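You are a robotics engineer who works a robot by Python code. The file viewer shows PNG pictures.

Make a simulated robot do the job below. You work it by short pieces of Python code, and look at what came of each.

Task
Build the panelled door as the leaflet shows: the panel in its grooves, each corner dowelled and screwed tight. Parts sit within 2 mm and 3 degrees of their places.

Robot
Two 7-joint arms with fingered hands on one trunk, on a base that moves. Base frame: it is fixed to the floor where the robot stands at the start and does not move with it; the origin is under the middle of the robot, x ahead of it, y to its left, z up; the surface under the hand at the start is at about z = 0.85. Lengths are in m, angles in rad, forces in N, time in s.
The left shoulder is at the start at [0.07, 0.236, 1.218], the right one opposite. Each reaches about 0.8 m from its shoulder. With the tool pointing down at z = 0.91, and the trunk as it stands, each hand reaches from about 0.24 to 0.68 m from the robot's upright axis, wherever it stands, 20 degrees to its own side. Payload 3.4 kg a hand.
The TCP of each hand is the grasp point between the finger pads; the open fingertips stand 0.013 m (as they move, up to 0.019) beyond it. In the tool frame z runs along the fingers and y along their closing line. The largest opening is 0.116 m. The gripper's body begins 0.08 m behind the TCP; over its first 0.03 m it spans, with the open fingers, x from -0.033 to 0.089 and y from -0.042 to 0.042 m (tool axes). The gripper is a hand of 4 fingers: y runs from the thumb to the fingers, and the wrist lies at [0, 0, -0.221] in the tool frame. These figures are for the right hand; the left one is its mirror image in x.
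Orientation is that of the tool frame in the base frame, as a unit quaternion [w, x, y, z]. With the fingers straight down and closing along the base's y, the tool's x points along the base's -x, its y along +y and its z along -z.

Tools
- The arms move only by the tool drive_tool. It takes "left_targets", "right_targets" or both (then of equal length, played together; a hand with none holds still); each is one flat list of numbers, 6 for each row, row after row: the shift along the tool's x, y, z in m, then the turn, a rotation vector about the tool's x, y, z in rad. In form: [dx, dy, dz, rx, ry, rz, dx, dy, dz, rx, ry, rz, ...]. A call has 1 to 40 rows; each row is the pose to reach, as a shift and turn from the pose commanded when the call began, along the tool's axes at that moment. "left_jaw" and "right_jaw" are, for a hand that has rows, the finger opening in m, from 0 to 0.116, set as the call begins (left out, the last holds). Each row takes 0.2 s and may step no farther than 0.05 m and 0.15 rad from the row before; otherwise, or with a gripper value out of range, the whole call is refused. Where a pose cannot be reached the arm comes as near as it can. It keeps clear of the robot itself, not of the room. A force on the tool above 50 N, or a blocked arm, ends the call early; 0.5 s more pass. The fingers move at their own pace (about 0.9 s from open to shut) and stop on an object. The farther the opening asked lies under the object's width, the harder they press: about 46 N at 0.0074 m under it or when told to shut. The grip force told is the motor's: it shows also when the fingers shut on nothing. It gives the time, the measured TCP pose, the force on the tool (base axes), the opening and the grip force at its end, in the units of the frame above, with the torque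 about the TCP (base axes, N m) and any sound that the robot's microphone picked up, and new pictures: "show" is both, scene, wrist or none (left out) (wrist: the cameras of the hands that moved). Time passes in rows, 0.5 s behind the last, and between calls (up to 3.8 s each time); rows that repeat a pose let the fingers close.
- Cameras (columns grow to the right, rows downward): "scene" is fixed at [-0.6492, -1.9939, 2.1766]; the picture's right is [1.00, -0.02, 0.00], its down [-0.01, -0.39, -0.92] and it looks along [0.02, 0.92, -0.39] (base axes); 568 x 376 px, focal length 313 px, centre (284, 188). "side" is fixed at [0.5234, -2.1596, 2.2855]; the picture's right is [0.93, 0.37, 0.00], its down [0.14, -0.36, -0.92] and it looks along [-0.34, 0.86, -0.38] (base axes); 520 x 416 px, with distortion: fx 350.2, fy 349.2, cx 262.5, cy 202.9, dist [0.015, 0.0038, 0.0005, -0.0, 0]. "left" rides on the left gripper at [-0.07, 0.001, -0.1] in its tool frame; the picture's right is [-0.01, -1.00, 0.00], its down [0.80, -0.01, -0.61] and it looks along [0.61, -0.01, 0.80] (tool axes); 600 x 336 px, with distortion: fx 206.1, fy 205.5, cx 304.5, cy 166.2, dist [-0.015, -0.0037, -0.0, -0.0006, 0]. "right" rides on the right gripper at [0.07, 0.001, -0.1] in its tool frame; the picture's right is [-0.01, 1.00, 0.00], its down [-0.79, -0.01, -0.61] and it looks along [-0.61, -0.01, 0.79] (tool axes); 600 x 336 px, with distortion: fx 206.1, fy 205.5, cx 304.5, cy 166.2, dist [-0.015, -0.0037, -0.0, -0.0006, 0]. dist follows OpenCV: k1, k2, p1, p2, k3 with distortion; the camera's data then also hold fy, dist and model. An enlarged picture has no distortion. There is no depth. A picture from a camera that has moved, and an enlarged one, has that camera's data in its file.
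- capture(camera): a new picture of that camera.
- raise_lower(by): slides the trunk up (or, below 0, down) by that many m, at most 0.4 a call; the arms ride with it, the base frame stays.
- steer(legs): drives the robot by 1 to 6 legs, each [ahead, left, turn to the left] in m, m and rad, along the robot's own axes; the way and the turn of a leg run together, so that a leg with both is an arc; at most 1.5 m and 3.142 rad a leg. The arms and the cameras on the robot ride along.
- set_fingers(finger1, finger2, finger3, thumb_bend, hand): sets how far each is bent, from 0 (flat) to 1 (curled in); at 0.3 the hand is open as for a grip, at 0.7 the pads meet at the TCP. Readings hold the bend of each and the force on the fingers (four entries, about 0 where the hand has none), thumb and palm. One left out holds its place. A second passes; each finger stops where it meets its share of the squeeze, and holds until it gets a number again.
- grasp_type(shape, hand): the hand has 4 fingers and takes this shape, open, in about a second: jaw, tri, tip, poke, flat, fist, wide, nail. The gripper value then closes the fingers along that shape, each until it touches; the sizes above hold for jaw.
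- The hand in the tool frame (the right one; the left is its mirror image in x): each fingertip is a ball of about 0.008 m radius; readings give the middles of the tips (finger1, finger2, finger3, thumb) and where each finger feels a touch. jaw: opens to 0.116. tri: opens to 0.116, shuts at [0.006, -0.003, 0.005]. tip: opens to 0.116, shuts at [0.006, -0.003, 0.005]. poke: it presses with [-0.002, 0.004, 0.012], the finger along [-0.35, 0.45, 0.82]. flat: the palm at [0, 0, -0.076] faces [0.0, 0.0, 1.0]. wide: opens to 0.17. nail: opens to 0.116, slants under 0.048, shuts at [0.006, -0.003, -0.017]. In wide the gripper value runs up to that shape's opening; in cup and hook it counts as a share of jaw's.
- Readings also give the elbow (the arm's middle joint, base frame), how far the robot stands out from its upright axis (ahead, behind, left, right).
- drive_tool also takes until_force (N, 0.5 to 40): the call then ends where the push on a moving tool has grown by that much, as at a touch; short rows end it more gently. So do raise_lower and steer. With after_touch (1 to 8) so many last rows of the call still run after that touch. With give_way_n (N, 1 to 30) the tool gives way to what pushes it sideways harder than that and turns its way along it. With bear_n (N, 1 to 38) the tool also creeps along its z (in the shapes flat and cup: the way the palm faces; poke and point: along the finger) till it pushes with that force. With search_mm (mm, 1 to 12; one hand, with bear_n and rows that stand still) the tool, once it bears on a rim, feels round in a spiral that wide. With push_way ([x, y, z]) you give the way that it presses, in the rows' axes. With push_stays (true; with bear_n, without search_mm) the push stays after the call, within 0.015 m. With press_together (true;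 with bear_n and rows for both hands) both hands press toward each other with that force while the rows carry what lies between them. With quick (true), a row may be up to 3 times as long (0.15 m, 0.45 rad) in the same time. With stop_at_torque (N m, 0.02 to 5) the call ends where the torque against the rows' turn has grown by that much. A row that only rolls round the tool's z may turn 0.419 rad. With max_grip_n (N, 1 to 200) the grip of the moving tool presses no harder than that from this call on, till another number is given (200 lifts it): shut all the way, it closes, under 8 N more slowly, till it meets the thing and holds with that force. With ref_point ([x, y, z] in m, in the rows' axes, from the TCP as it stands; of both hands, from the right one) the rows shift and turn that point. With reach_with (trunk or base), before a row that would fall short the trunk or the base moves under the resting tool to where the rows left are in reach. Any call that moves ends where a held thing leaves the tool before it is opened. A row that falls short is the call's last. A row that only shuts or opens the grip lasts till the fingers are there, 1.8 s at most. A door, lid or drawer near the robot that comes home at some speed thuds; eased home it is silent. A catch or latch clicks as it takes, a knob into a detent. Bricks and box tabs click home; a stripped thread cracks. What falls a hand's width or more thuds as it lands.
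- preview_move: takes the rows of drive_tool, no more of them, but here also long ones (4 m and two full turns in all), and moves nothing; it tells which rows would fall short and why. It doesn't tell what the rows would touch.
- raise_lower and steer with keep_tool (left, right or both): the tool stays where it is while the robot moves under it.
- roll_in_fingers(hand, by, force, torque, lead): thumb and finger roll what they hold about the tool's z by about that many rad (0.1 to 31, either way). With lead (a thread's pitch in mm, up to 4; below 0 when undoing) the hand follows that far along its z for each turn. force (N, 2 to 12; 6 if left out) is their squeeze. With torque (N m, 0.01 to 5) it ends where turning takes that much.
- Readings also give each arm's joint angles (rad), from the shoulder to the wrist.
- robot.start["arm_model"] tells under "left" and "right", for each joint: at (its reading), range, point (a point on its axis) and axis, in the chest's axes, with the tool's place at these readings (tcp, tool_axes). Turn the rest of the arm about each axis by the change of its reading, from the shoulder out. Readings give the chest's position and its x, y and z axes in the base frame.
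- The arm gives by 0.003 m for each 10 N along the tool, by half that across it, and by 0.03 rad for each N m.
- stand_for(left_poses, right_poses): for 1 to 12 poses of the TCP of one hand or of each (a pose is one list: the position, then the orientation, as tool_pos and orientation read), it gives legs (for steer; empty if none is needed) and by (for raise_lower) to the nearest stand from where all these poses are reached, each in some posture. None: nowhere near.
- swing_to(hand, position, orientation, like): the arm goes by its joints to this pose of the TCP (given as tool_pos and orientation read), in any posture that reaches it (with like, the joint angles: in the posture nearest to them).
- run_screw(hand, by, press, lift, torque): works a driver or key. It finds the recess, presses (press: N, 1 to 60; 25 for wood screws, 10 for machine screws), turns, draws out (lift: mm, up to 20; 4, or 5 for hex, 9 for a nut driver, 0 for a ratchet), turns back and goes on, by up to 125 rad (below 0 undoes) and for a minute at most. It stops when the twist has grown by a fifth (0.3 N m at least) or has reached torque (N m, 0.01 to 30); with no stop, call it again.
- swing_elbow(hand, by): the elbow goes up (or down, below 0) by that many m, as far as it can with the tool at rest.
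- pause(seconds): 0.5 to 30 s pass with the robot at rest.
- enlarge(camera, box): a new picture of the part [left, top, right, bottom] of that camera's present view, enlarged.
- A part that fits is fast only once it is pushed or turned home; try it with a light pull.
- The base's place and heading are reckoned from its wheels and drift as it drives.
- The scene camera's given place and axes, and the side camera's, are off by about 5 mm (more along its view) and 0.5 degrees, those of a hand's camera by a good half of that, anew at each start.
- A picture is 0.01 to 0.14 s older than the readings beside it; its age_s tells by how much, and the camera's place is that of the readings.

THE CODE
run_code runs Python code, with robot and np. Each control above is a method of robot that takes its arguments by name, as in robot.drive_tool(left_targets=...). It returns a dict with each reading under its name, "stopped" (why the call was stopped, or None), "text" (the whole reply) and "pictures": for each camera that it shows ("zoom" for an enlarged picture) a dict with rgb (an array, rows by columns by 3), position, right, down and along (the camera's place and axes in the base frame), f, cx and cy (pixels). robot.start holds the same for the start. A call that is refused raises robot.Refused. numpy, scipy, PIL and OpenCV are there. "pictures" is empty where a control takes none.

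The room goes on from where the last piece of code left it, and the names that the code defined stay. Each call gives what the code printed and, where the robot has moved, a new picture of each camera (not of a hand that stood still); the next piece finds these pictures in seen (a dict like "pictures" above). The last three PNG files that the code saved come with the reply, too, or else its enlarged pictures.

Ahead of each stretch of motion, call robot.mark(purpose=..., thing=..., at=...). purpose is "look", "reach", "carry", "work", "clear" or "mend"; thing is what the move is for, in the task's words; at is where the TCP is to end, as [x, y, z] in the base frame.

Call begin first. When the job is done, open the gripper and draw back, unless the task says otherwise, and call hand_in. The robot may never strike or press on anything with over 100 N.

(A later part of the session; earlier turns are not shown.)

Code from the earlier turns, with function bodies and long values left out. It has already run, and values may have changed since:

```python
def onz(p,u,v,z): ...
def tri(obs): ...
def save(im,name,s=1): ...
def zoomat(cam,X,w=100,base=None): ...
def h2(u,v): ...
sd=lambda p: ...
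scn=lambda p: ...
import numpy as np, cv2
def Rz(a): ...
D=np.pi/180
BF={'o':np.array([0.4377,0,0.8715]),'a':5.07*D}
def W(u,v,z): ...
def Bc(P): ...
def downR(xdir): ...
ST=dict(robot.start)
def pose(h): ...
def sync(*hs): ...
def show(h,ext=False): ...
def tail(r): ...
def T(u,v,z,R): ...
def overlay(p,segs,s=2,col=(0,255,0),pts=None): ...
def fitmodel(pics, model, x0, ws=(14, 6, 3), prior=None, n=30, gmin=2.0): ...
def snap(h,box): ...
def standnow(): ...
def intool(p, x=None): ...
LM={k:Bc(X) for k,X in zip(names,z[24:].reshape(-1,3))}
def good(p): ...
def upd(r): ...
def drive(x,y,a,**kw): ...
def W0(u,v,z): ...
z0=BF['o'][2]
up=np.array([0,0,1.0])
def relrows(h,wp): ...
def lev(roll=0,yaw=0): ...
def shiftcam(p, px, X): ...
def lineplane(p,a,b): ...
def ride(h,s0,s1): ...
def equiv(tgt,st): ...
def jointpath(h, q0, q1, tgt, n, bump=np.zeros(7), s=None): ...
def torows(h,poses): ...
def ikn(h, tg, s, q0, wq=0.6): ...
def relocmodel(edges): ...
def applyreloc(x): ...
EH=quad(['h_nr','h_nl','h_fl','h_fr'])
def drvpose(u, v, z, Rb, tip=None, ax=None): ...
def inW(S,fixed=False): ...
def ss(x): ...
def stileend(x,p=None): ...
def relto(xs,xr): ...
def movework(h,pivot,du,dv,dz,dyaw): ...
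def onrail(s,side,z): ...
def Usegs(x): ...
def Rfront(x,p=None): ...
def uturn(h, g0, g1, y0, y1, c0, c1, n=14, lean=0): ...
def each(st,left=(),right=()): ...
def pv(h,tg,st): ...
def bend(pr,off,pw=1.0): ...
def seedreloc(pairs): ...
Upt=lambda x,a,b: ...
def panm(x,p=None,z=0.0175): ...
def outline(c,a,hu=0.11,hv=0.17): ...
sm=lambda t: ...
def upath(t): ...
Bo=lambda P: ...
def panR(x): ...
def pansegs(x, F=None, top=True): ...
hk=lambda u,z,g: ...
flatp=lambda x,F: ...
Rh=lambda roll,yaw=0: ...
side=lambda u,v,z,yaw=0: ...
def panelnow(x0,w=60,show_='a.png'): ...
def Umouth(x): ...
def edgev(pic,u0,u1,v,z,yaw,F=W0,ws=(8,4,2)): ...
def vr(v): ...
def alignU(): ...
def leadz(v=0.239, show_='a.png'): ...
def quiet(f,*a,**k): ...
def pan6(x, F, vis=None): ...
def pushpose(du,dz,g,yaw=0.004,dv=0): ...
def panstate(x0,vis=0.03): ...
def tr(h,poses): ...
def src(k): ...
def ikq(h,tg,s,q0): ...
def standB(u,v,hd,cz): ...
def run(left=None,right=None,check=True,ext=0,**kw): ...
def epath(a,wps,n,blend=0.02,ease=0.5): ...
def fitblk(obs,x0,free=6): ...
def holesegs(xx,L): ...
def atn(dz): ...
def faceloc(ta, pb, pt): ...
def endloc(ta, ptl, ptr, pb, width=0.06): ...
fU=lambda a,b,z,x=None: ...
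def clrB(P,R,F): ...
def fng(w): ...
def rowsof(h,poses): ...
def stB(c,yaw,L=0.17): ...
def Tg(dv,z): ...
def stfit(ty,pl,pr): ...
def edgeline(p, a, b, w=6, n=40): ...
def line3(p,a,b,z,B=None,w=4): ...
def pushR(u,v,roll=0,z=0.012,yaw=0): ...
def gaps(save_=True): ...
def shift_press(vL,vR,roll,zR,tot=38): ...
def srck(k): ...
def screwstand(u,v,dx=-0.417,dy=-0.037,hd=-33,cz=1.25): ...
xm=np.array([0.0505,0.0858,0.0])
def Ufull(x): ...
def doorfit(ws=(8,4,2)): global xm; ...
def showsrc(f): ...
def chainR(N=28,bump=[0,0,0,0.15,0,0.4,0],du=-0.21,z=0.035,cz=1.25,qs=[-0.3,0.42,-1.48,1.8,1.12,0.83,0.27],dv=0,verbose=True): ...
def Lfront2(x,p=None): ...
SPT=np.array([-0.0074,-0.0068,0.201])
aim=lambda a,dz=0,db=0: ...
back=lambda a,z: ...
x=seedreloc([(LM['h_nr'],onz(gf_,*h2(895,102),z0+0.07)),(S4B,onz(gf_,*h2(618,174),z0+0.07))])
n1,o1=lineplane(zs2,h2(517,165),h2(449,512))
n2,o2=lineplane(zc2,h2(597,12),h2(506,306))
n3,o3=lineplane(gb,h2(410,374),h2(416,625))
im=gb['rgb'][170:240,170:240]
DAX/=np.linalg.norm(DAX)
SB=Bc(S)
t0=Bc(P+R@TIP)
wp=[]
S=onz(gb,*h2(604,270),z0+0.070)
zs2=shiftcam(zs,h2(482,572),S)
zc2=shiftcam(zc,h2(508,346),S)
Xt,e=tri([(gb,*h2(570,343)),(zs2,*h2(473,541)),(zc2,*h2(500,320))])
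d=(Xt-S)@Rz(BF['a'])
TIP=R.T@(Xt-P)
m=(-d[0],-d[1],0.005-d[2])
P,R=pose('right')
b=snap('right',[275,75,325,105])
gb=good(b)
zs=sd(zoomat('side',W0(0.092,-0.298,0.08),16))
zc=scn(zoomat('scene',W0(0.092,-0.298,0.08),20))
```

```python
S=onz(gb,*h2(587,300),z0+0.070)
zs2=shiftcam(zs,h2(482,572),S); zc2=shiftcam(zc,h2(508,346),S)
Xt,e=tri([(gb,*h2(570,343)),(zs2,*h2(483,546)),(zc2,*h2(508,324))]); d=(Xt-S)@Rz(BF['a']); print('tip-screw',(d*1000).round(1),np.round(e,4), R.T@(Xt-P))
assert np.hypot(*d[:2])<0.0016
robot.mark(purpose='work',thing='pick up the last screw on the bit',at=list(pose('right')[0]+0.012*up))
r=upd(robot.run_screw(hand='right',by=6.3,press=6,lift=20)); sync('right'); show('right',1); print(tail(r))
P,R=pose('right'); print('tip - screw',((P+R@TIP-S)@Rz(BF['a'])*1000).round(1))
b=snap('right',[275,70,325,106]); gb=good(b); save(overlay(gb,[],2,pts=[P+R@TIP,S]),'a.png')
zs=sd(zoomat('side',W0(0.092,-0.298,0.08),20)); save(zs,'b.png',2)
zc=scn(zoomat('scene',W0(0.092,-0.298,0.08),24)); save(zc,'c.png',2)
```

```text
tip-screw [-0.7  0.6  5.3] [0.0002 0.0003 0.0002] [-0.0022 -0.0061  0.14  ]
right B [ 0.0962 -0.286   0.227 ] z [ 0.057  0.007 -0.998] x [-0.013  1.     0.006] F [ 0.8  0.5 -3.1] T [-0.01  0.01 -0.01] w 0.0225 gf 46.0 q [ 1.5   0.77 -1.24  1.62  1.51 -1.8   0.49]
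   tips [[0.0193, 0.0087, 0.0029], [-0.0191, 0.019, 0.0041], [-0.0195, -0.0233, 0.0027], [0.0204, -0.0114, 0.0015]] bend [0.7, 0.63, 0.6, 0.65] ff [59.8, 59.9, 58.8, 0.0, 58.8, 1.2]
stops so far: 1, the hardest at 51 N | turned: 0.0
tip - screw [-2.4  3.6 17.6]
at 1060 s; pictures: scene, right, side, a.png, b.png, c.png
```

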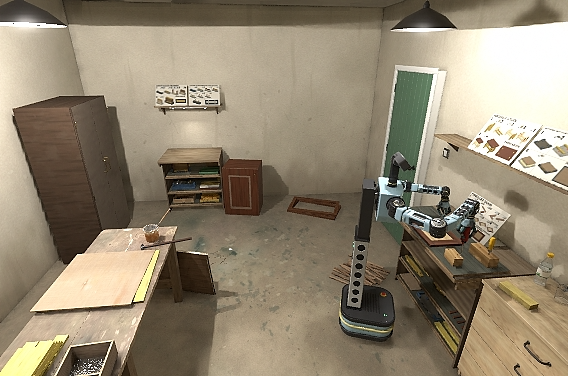

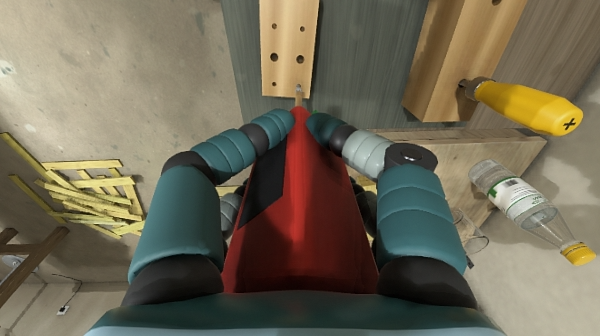

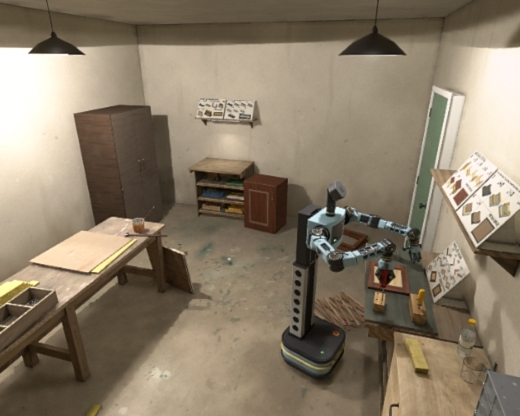

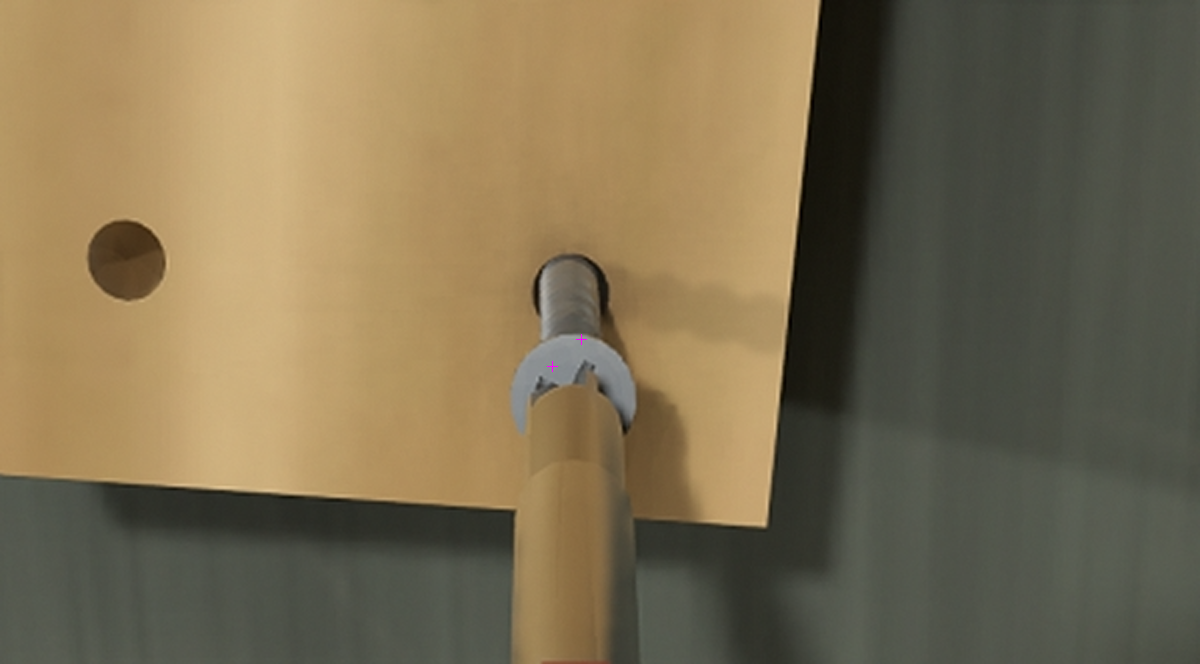

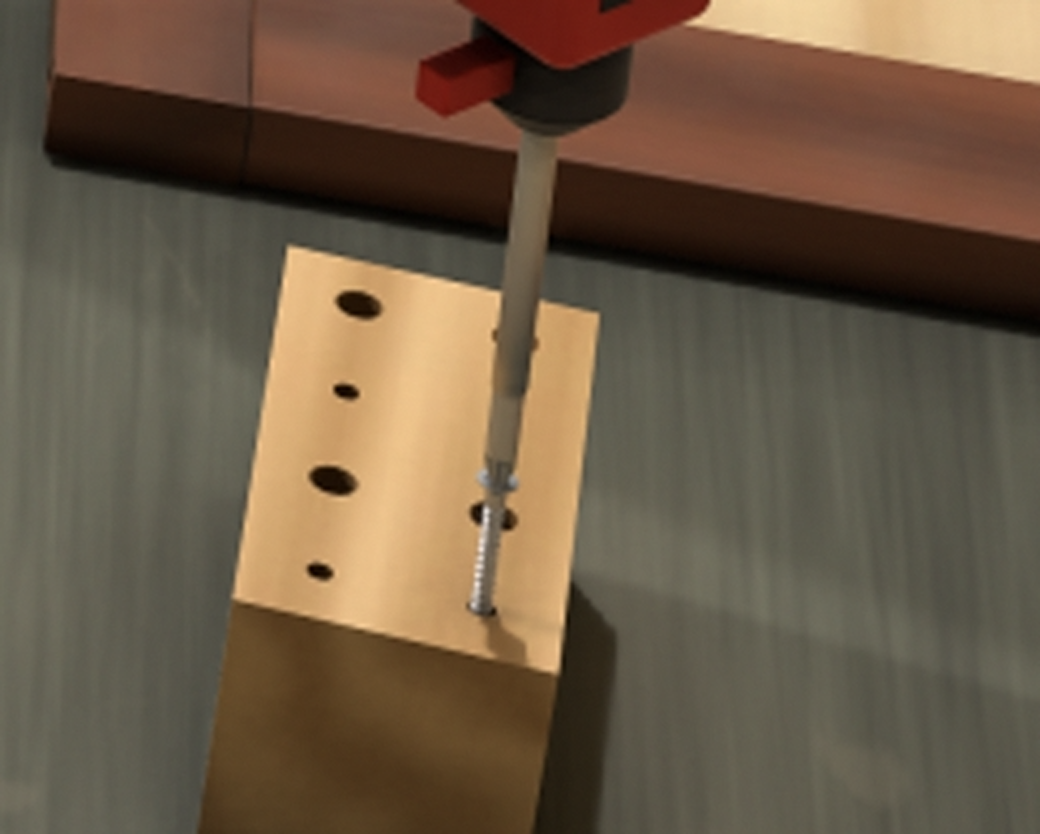

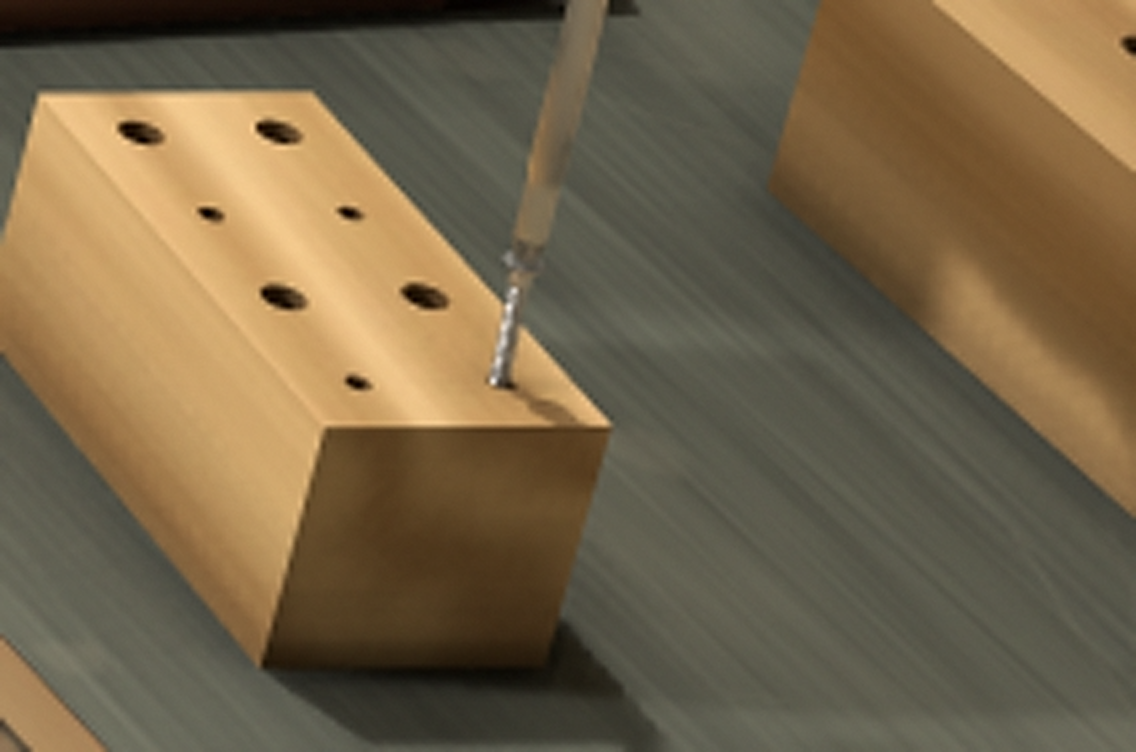

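```python
applyreloc(x); hR=fU(-0.04,-0.1555,0.01)
robot.mark(purpose='carry',thing='last screw to the right corner',at=list(W(hR[0]-0.205,hR[1]-0.006,0.017)))
r=upd(robot.raise_lower(by=0.075)); sync(); show('right',1); show('left'); print(ST['chest position'],tail(r))
zs=sd(zoomat('side',W0(0.092,-0.298,0.12),32)); save(zs,'b.png',2)
zc=scn(zoomat('scene',W0(0.092,-0.298,0.12),40)); save(zc,'c.png',2)
b=snap('right',[275,58,329,105]); gb=good(b); save(gb,'a.png',2)
SS4=screwstand(hR[0],hR[1],dx=-0.421,hd=-33.5); print('stand',np.round(SS4,3))
s0=standnow(); sh=(SS4[0],SS4[1],SS4[2],s0[3])
for t in np.linspace(0,1,7):
    s=tuple(np.array(s0)*(1-t)+np.array(sh)*t); a=ride('right',s0,s); l=ride('left',s0,s); print(round(t,2),'screw pt',Bc(a[0]+a[1]@SPT).round(3),'left',Bc(l[0]).round(3))
```

```text
BF [ 0.4425 -0.0032  0.8715] 3.9548239855428564
right B [ 0.0865 -0.2937  0.3019] z [ 0.057  0.007 -0.998] x [-0.017  1.     0.006] F [ 0.1 -0.2 -3.4] T [ 0.01 -0.02  0.01] w 0.0225 gf 46.2 q [ 1.5   0.77 -1.24  1.62  1.5  -1.8   0.49]
   tips [[0.0193, 0.0087, 0.0029], [-0.0191, 0.019, 0.0041], [-0.0195, -0.0233, 0.0027], [0.0204, -0.0114, 0.0015]] bend [0.7, 0.63, 0.6, 0.65] ff [59.9, 59.8, 58.7, 0.0, 59.0, 1.1]
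left B [0.325  0.2965 0.1344] z [ 0.193  0.079 -0.978] x [0.914 0.348 0.209] F [-0.5 -0.9  0.5] T [-0.   -0.04 -0.01] w 0.0116 gf 0.1 q [ 0.85  0.94 -0.78  1.34  0.97 -1.51 -0.66]
[0.1013, 0.0345, 1.3185] stops so far: 1, the hardest at 51 N
stand [ 0.039 -0.104 -0.585  1.25 ]
0.0 screw pt [ 0.091 -0.3    0.101] left [0.325 0.296 0.134]
0.17 screw pt [ 0.058 -0.347  0.101] left [0.325 0.236 0.134]
0.33 screw pt [ 0.024 -0.392  0.101] left [0.323 0.174 0.134]
0.5 screw pt [-0.012 -0.437  0.101] left [0.319 0.112 0.134]
0.67 screw pt [-0.049 -0.479  0.101] left [0.312 0.05  0.134]
0.83 screw pt [-0.086 -0.521  0.101] left [ 0.304 -0.013  0.134]
1.0 screw pt [-0.125 -0.561  0.101] left [ 0.293 -0.076  0.134]
at 1061 s; pictures: scene, right, left, side, b.png, c.png, a.png
```

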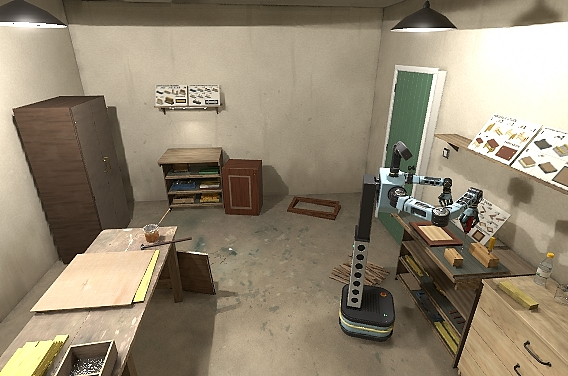

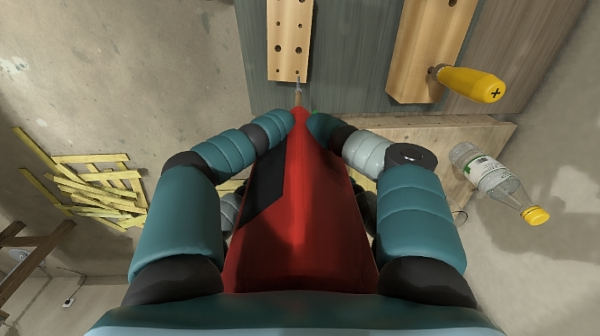

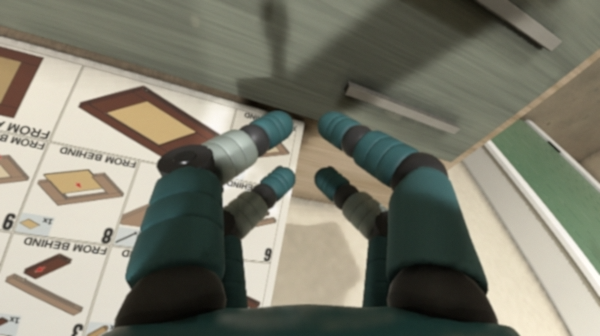

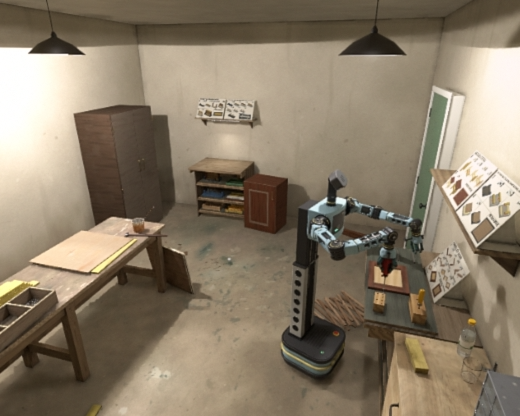

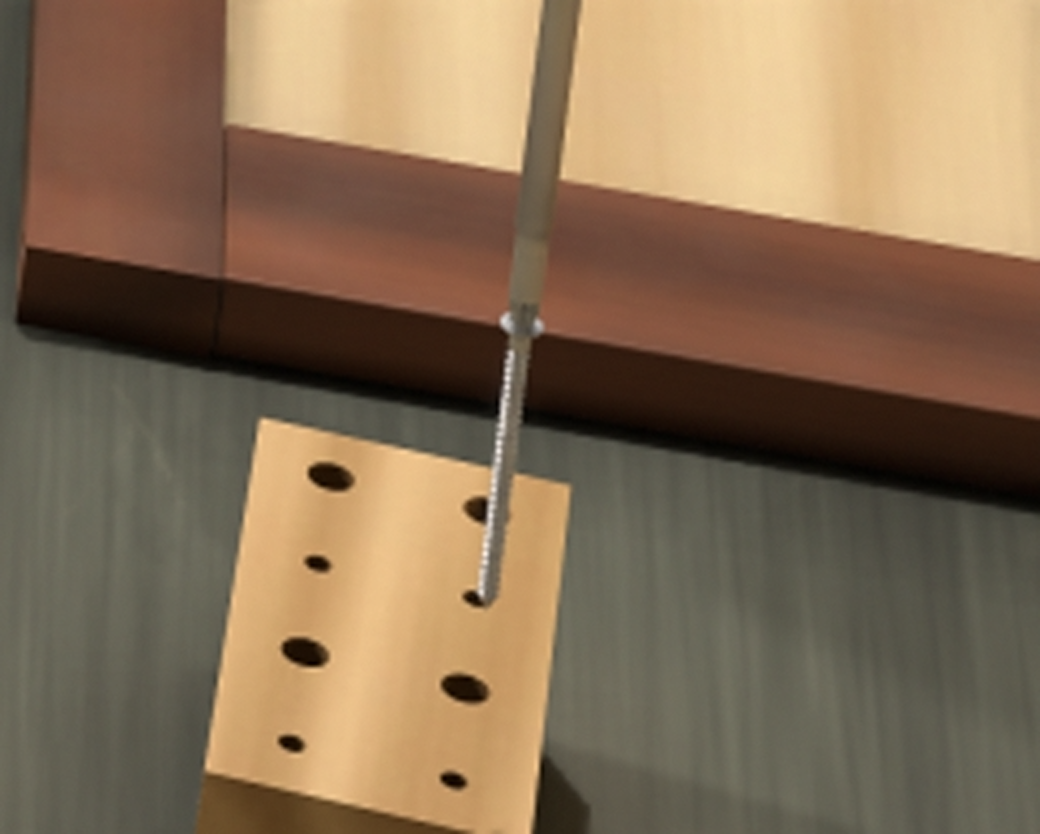

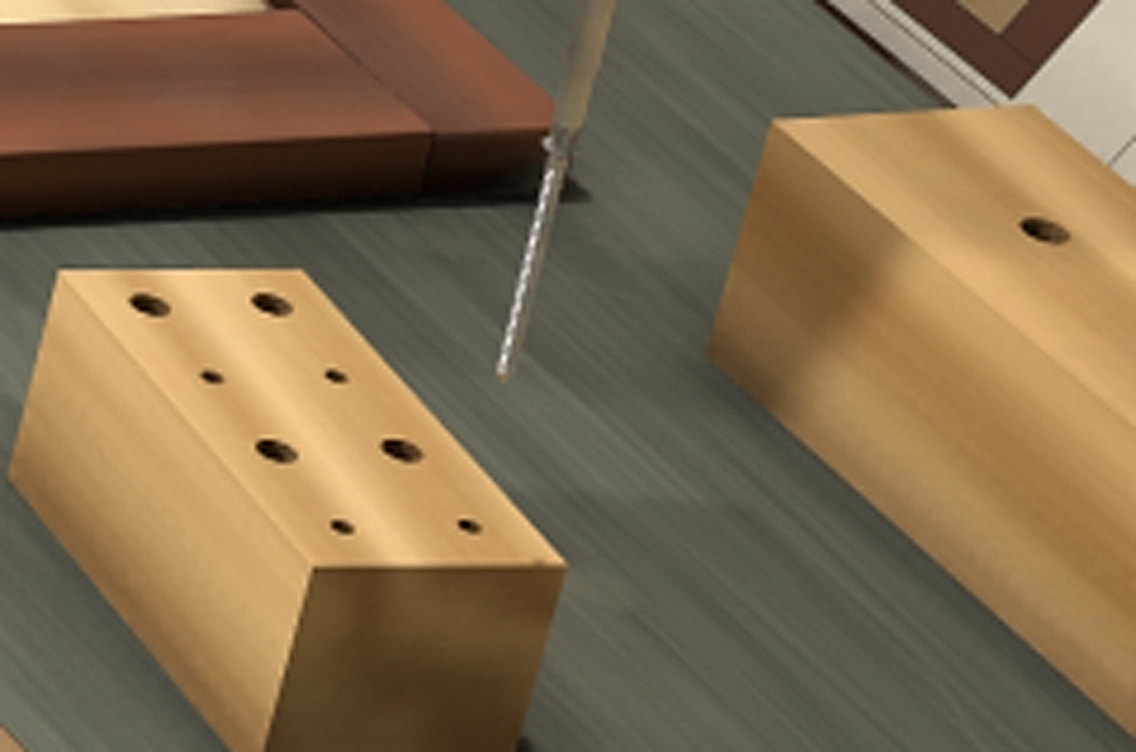

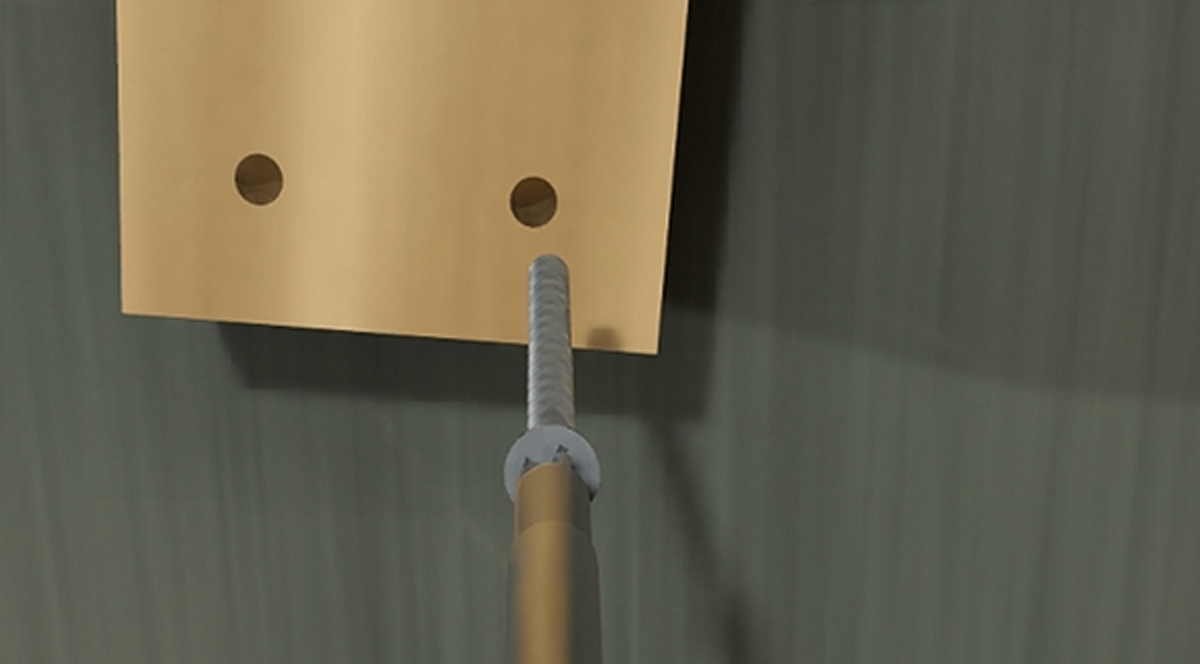

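```python
Hh=onz(gb,*h2(534,201),z0+0.0609)
zs2=shiftcam(zs,h2(453,779),Hh); zc2=shiftcam(zc,h2(469,526),Hh); P,R=pose('right')
Xh,e=tri([(gb,*h2(552,473)),(zs2,*h2(522,323)),(zc2,*h2(560,145))]); print('head',np.round(e,4),R.T@(Xh-P))
Xp,e=tri([(gb,*h2(548,264)),(zs2,*h2(487,608)),(zc2,*h2(503,382))]); print('point',np.round(e,4),R.T@(Xp-P),np.linalg.norm(Xp-Xh))
SHEAD=R.T@(Xh-P); SPT=R.T@(Xp-P)
pts=[]
for t in np.linspace(0,1,9):
    s=tuple(np.array(s0)*(1-t)+np.array(sh)*t); a=ride('right',s0,s); pts.append(Bc(a[0]+a[1]@SPT))
segs=[(W0(*p),W0(p[0],p[1],0.0)) for p in pts]
z1=sd(zoomat('side',W0(0.05,-0.45,0.03),130)); z2=scn(zoomat('scene',W0(0.05,-0.45,0.03),150))
save(overlay(z1,segs,2),'a.png'); save(overlay(z2,segs,2),'b.png')
```

```text
head [0.0005 0.0006 0.0001] [-0.0031 -0.0046  0.1375]
point [0.0006 0.0006 0.    ] [-0.0032 -0.0065  0.2026] 0.0651379777520909
at 1061 s; pictures: a.png, b.png
```

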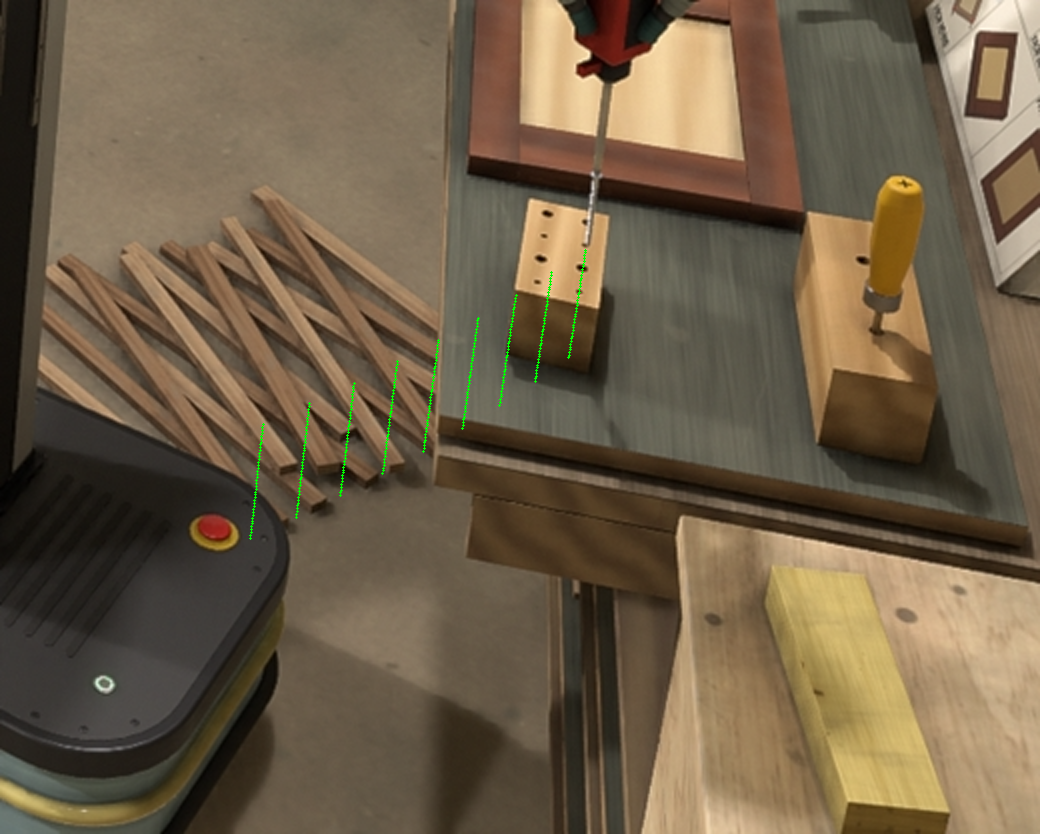

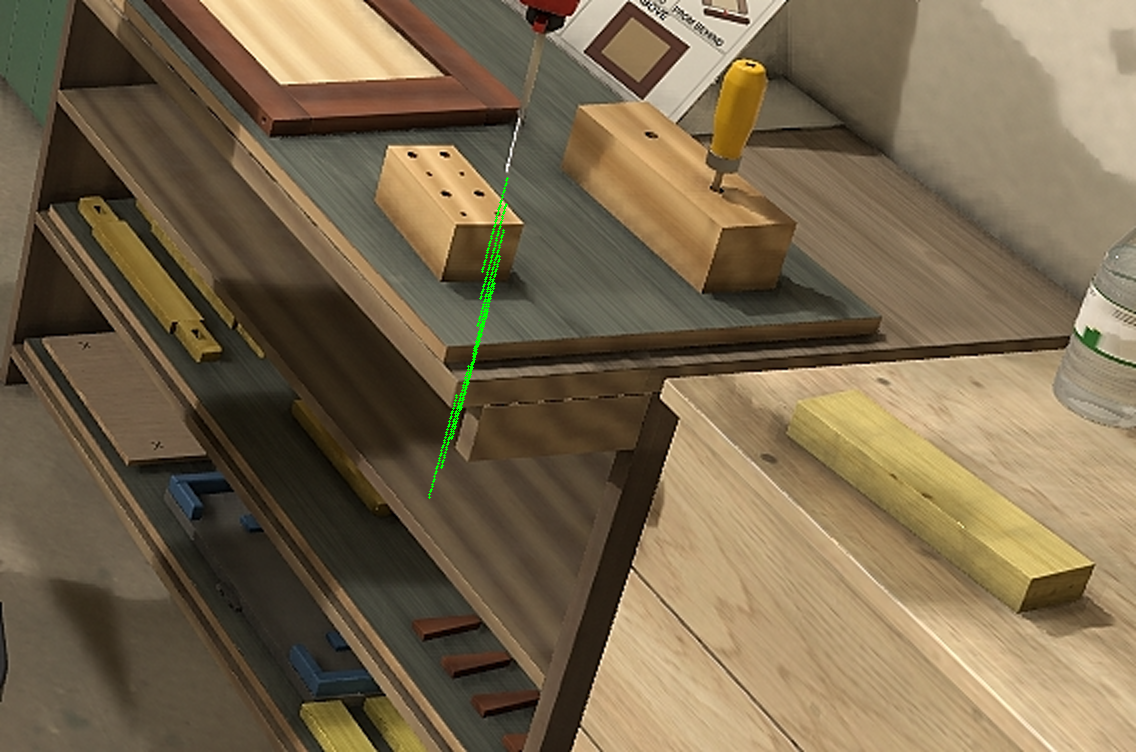

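```python
robot.mark(purpose='carry',thing='last screw to the right corner',at=list(W(hR[0]-0.205,hR[1]-0.006,0.017)))
r=drive(*SS4[:3]); show('right',1); show('left'); print(ST['chest position'])
b=snap('right',[275,58,329,105]); save(overlay(intool(b),[],2,pts=[SHEAD,SPT]),'c.png')
doorfit()
gl=good(snap('left',[0,0,600,336])); save(overlay(gl,inW(Ufull(xm))+inW(EH),2),'b.png')
```

```text
base [0.0358, -0.1053, -0.608] stopped None stops so far: 1, the hardest at 51 N
right B [-0.1341 -0.5596  0.3022] z [ 0.057 -0.013 -0.998] x [0.328 0.945 0.006] F [-0.1 -0.6 -3. ] T [ 0.01 -0.03  0.02] w 0.0225 gf 45.8 q [ 1.5   0.77 -1.24  1.62  1.5  -1.8   0.49]
   tips [[0.0193, 0.0087, 0.0029], [-0.0182, 0.0186, 0.0034], [-0.0195, -0.0233, 0.0027], [0.0209, -0.0117, 0.001]] bend [0.7, 0.63, 0.6, 0.65] ff [60.0, 59.2, 58.6, 0.1, 57.7, 1.2]
left B [ 0.2941 -0.0887  0.1364] z [ 0.207  0.008 -0.978] x [0.978 0.009 0.207] F [ 0.4 -0.1  0. ] T [ 0.01 -0.01  0.  ] w 0.0116 gf 0.0 q [ 0.85  0.94 -0.78  1.34  0.97 -1.51 -0.66]
[0.0399, -0.1098, 1.3185]
mouth [ 0.0545  0.09   -0.0077]
at 1063 s; pictures: scene, right, left, side, c.png, a.png, b.png
```

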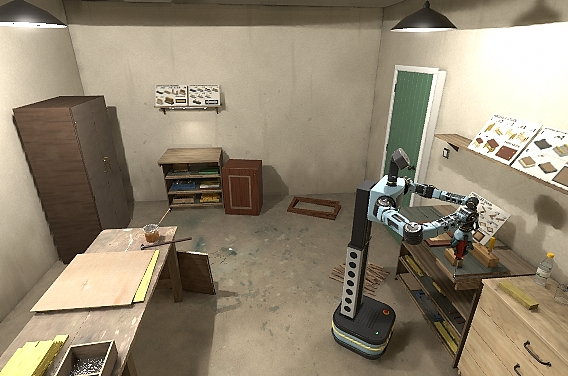

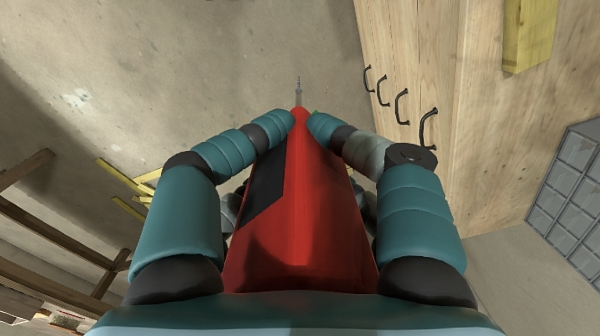

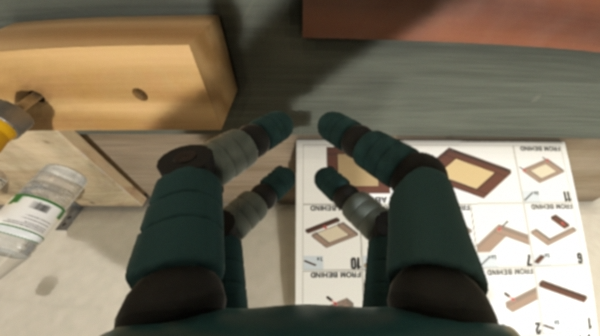

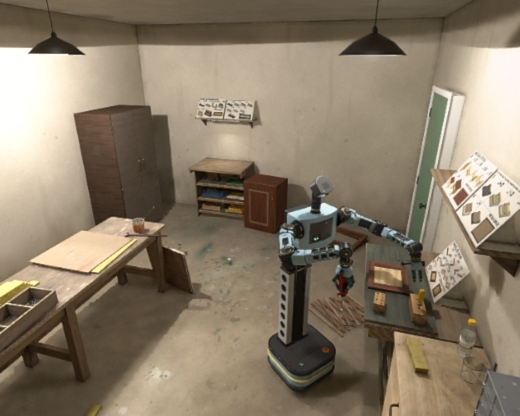

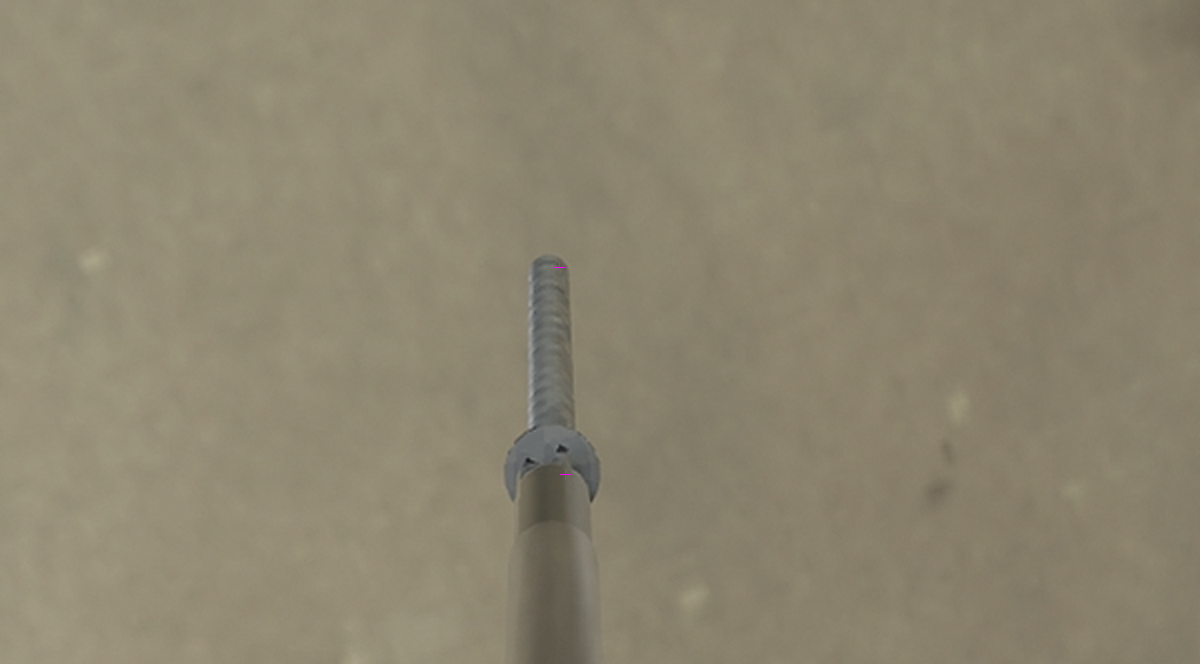

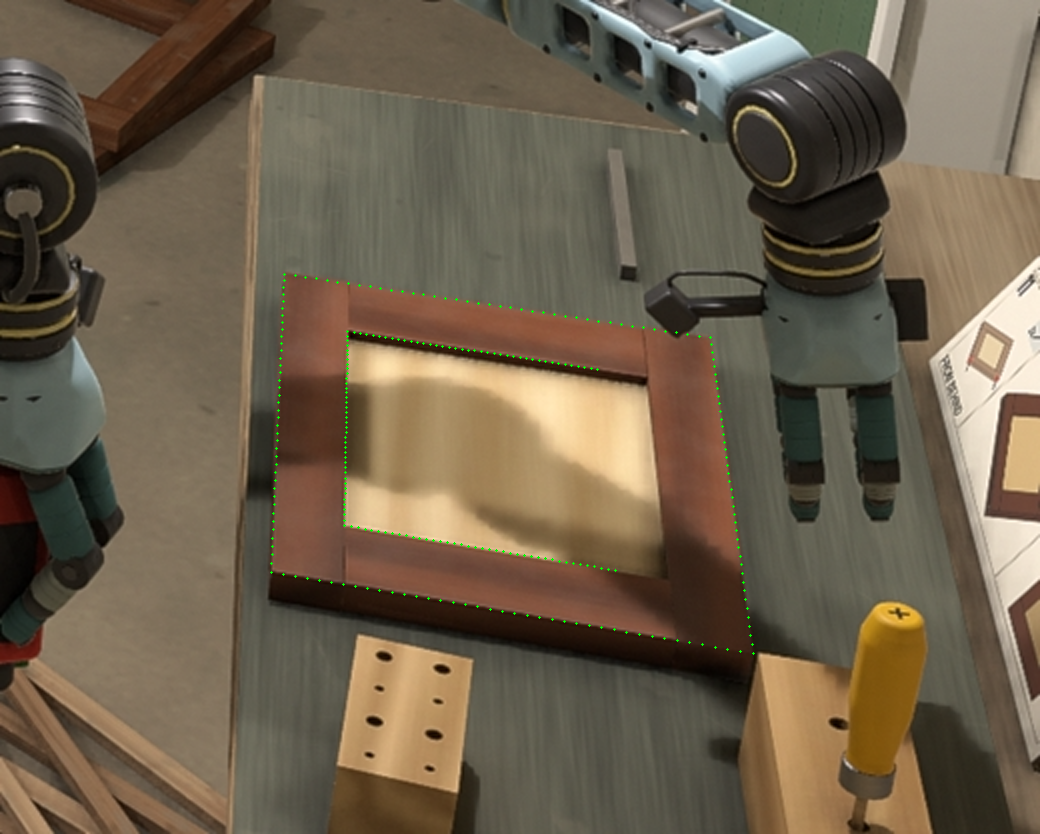

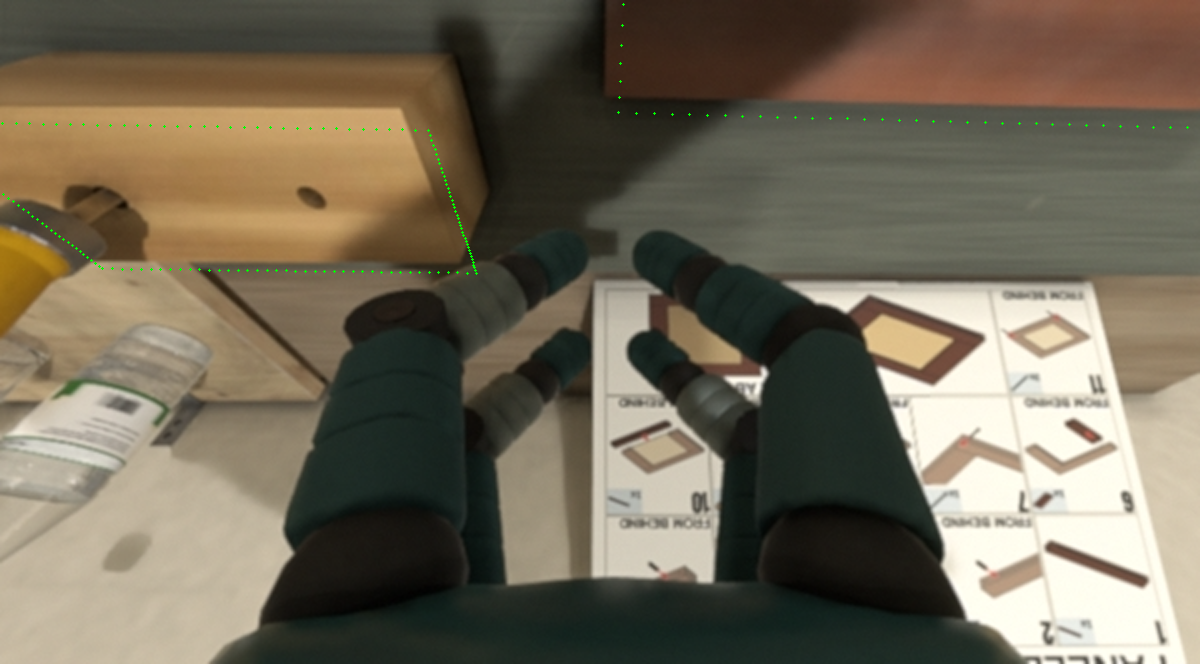

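```python
E=list(Ufull(xm))+list(EH)
x=seedreloc([(fU(0.22,-0.17,0.02),onz(gl,*h2(606,96),z0+0.02)),(LM['h_nl'],onz(gl,*h2(402,107),z0+0.07))])
x=fitmodel([gl],relocmodel(E),x,ws=(5,3,2))
gl2=good(snap('left',[60,0,460,170]))
x=fitmodel([gl2],relocmodel(E),x,ws=(4,2))
save(overlay(gl2,relocmodel(E)(x),2),'a.png')
applyreloc(x); sync(); show('right'); show('left')
hR=fU(-0.04,-0.1555,0.01); yw=xm[2]; s0=standnow(); dz=s0[3]-1.25; print(hR,s0,Bc([s0[0],s0[1],0]))
jR=np.array(ST['right_joint angles']); hL=hR
def chainR(N=26,bump=[0,0,0,0.15,0,0.4,0],du=-0.211,z=0.035,cz=1.25,qs=[-0.3,0.42,-1.48,1.8,1.12,0.83,0.27],dv=-0.006,off=(0,0,0),pw=1.0):
    st=(s0[0],s0[1],s0[2],cz); dz=s0[3]-cz
    tgR=T(hR[0]+du,hR[1]+dv,z+dz,lev(0,yw-0.02)); q1=ikn('right',tgR,s0,qs)
    pr=bend(jointpath('right',jR,q1,tgR,N,bump=np.array(bump)),off,pw); torows('right',pr)
    ch=[equiv(T(hR[0]+u,hR[1]-0.003,0.018,lev(0,yw-0.02)),st) for u in (-0.208,-0.205,-0.17,-0.125)]
    print(robot.preview_move(right_targets=rowsof('right',pr+ch))['text'].split('\n')[0][:150])
    print(np.array([Bc(P+R@SPT).round(2) for P,R in pr[1::2]]).tolist())
    return pr
for kw in [dict(),dict(off=(-0.04,0,0.07),pw=0.8),dict(bump=[0.1,0,0,0.25,0,0.3,0],off=(-0.03,0,0.06),pw=0.8)]:
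    print(kw); pr=chainR(**kw)
```

```text
seed [-0.0079 -0.0059 -0.0074] 0.0003
fit [-0.0064 -0.0076  0.0047] n 105 inl 99 med 0.2
fit [-0.0065 -0.0075  0.0038] n 73 inl 61 med 0.26
BF [ 0.4358 -0.0119  0.8715] 4.174995360647553
right B [-0.129  -0.5509  0.3022] z [ 0.056 -0.013 -0.998] x [0.332 0.943 0.006] F [-0.1 -0.6 -3. ] T [ 0.01 -0.03  0.02] w 0.0225 gf 45.8 q [ 1.5   0.77 -1.24  1.62  1.5  -1.8   0.49]
left B [ 0.301  -0.0817  0.1364] z [ 0.207  0.007 -0.978] x [0.978 0.005 0.207] F [ 0.4 -0.1  0. ] T [ 0.01 -0.01  0.  ] w 0.0116 gf 0.0 q [ 0.85  0.94 -0.78  1.34  0.97 -1.51 -0.66]
[ 0.0133 -0.0652  0.01  ] (0.0358, -0.1053, -0.608, 1.3185) [-0.4058 -0.0641 -0.8715]
{}
right ik [-0.33  0.34 -1.47  1.73  1.11  0.9   0.27] err 0.0
right max step 0.038 0.126
every row is in reach
[[-0.06, -0.51, 0.07], [0.0, -0.45, 0.04], [0.07, -0.36, 0.02], [0.11, -0.27, 0.03], [0.14, -0.18, 0.05], [0.15, -0.12, 0.09], [0.15, -0.09, 0.13], [0.13, -0.08, 0.15], [0.11, -0.09, 0.15], [0.08, -0.09, 0.14], [0.05, -0.09, 0.13], [0.03, -0.08, 0.11], [0.01, -0.07, 0.1]]
{'off': (-0.04, 0, 0.07), 'pw': 0.8}
right ik [-0.33  0.34 -1.47  1.73  1.11  0.9   0.27] err 0.0
right max step 0.035 0.126
every row is in reach
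[[-0.08, -0.51, 0.09], [-0.02, -0.45, 0.08], [0.03, -0.36, 0.08], [0.08, -0.27, 0.09], [0.1, -0.18, 0.12], [0.11, -0.12, 0.16], [0.11, -0.09, 0.19], [0.1, -0.08, 0.21], [0.08, -0.09, 0.2], [0.06, -0.09, 0.18], [0.04, -0.09, 0.16], [0.02, -0.08, 0.13], [0.01, -0.07, 0.1]]
{'bump': [0.1, 0, 0, 0.25, 0, 0.3, 0], 'off': (-0.03, 0, 0.06), 'pw': 0.8}
right ik [-0.33  0.34 -1.47  1.73  1.11  0.9   0.27] err 0.0
right max step 0.037 0.131
every row is in reach
[[-0.08, -0.51, 0.1], [-0.02, -0.44, 0.09], [0.04, -0.35, 0.09], [0.07, -0.25, 0.11], [0.1, -0.15, 0.15], [0.1, -0.09, 0.2], [0.11, -0.05, 0.24], [0.1, -0.05, 0.26], [0.09, -0.06, 0.25], [0.08, -0.07, 0.22], [0.05, -0.08, 0.18], [0.03, -0.08, 0.14], [0.01, -0.07, 0.1]]
at 1063 s; pictures: scene, side, a.png
```

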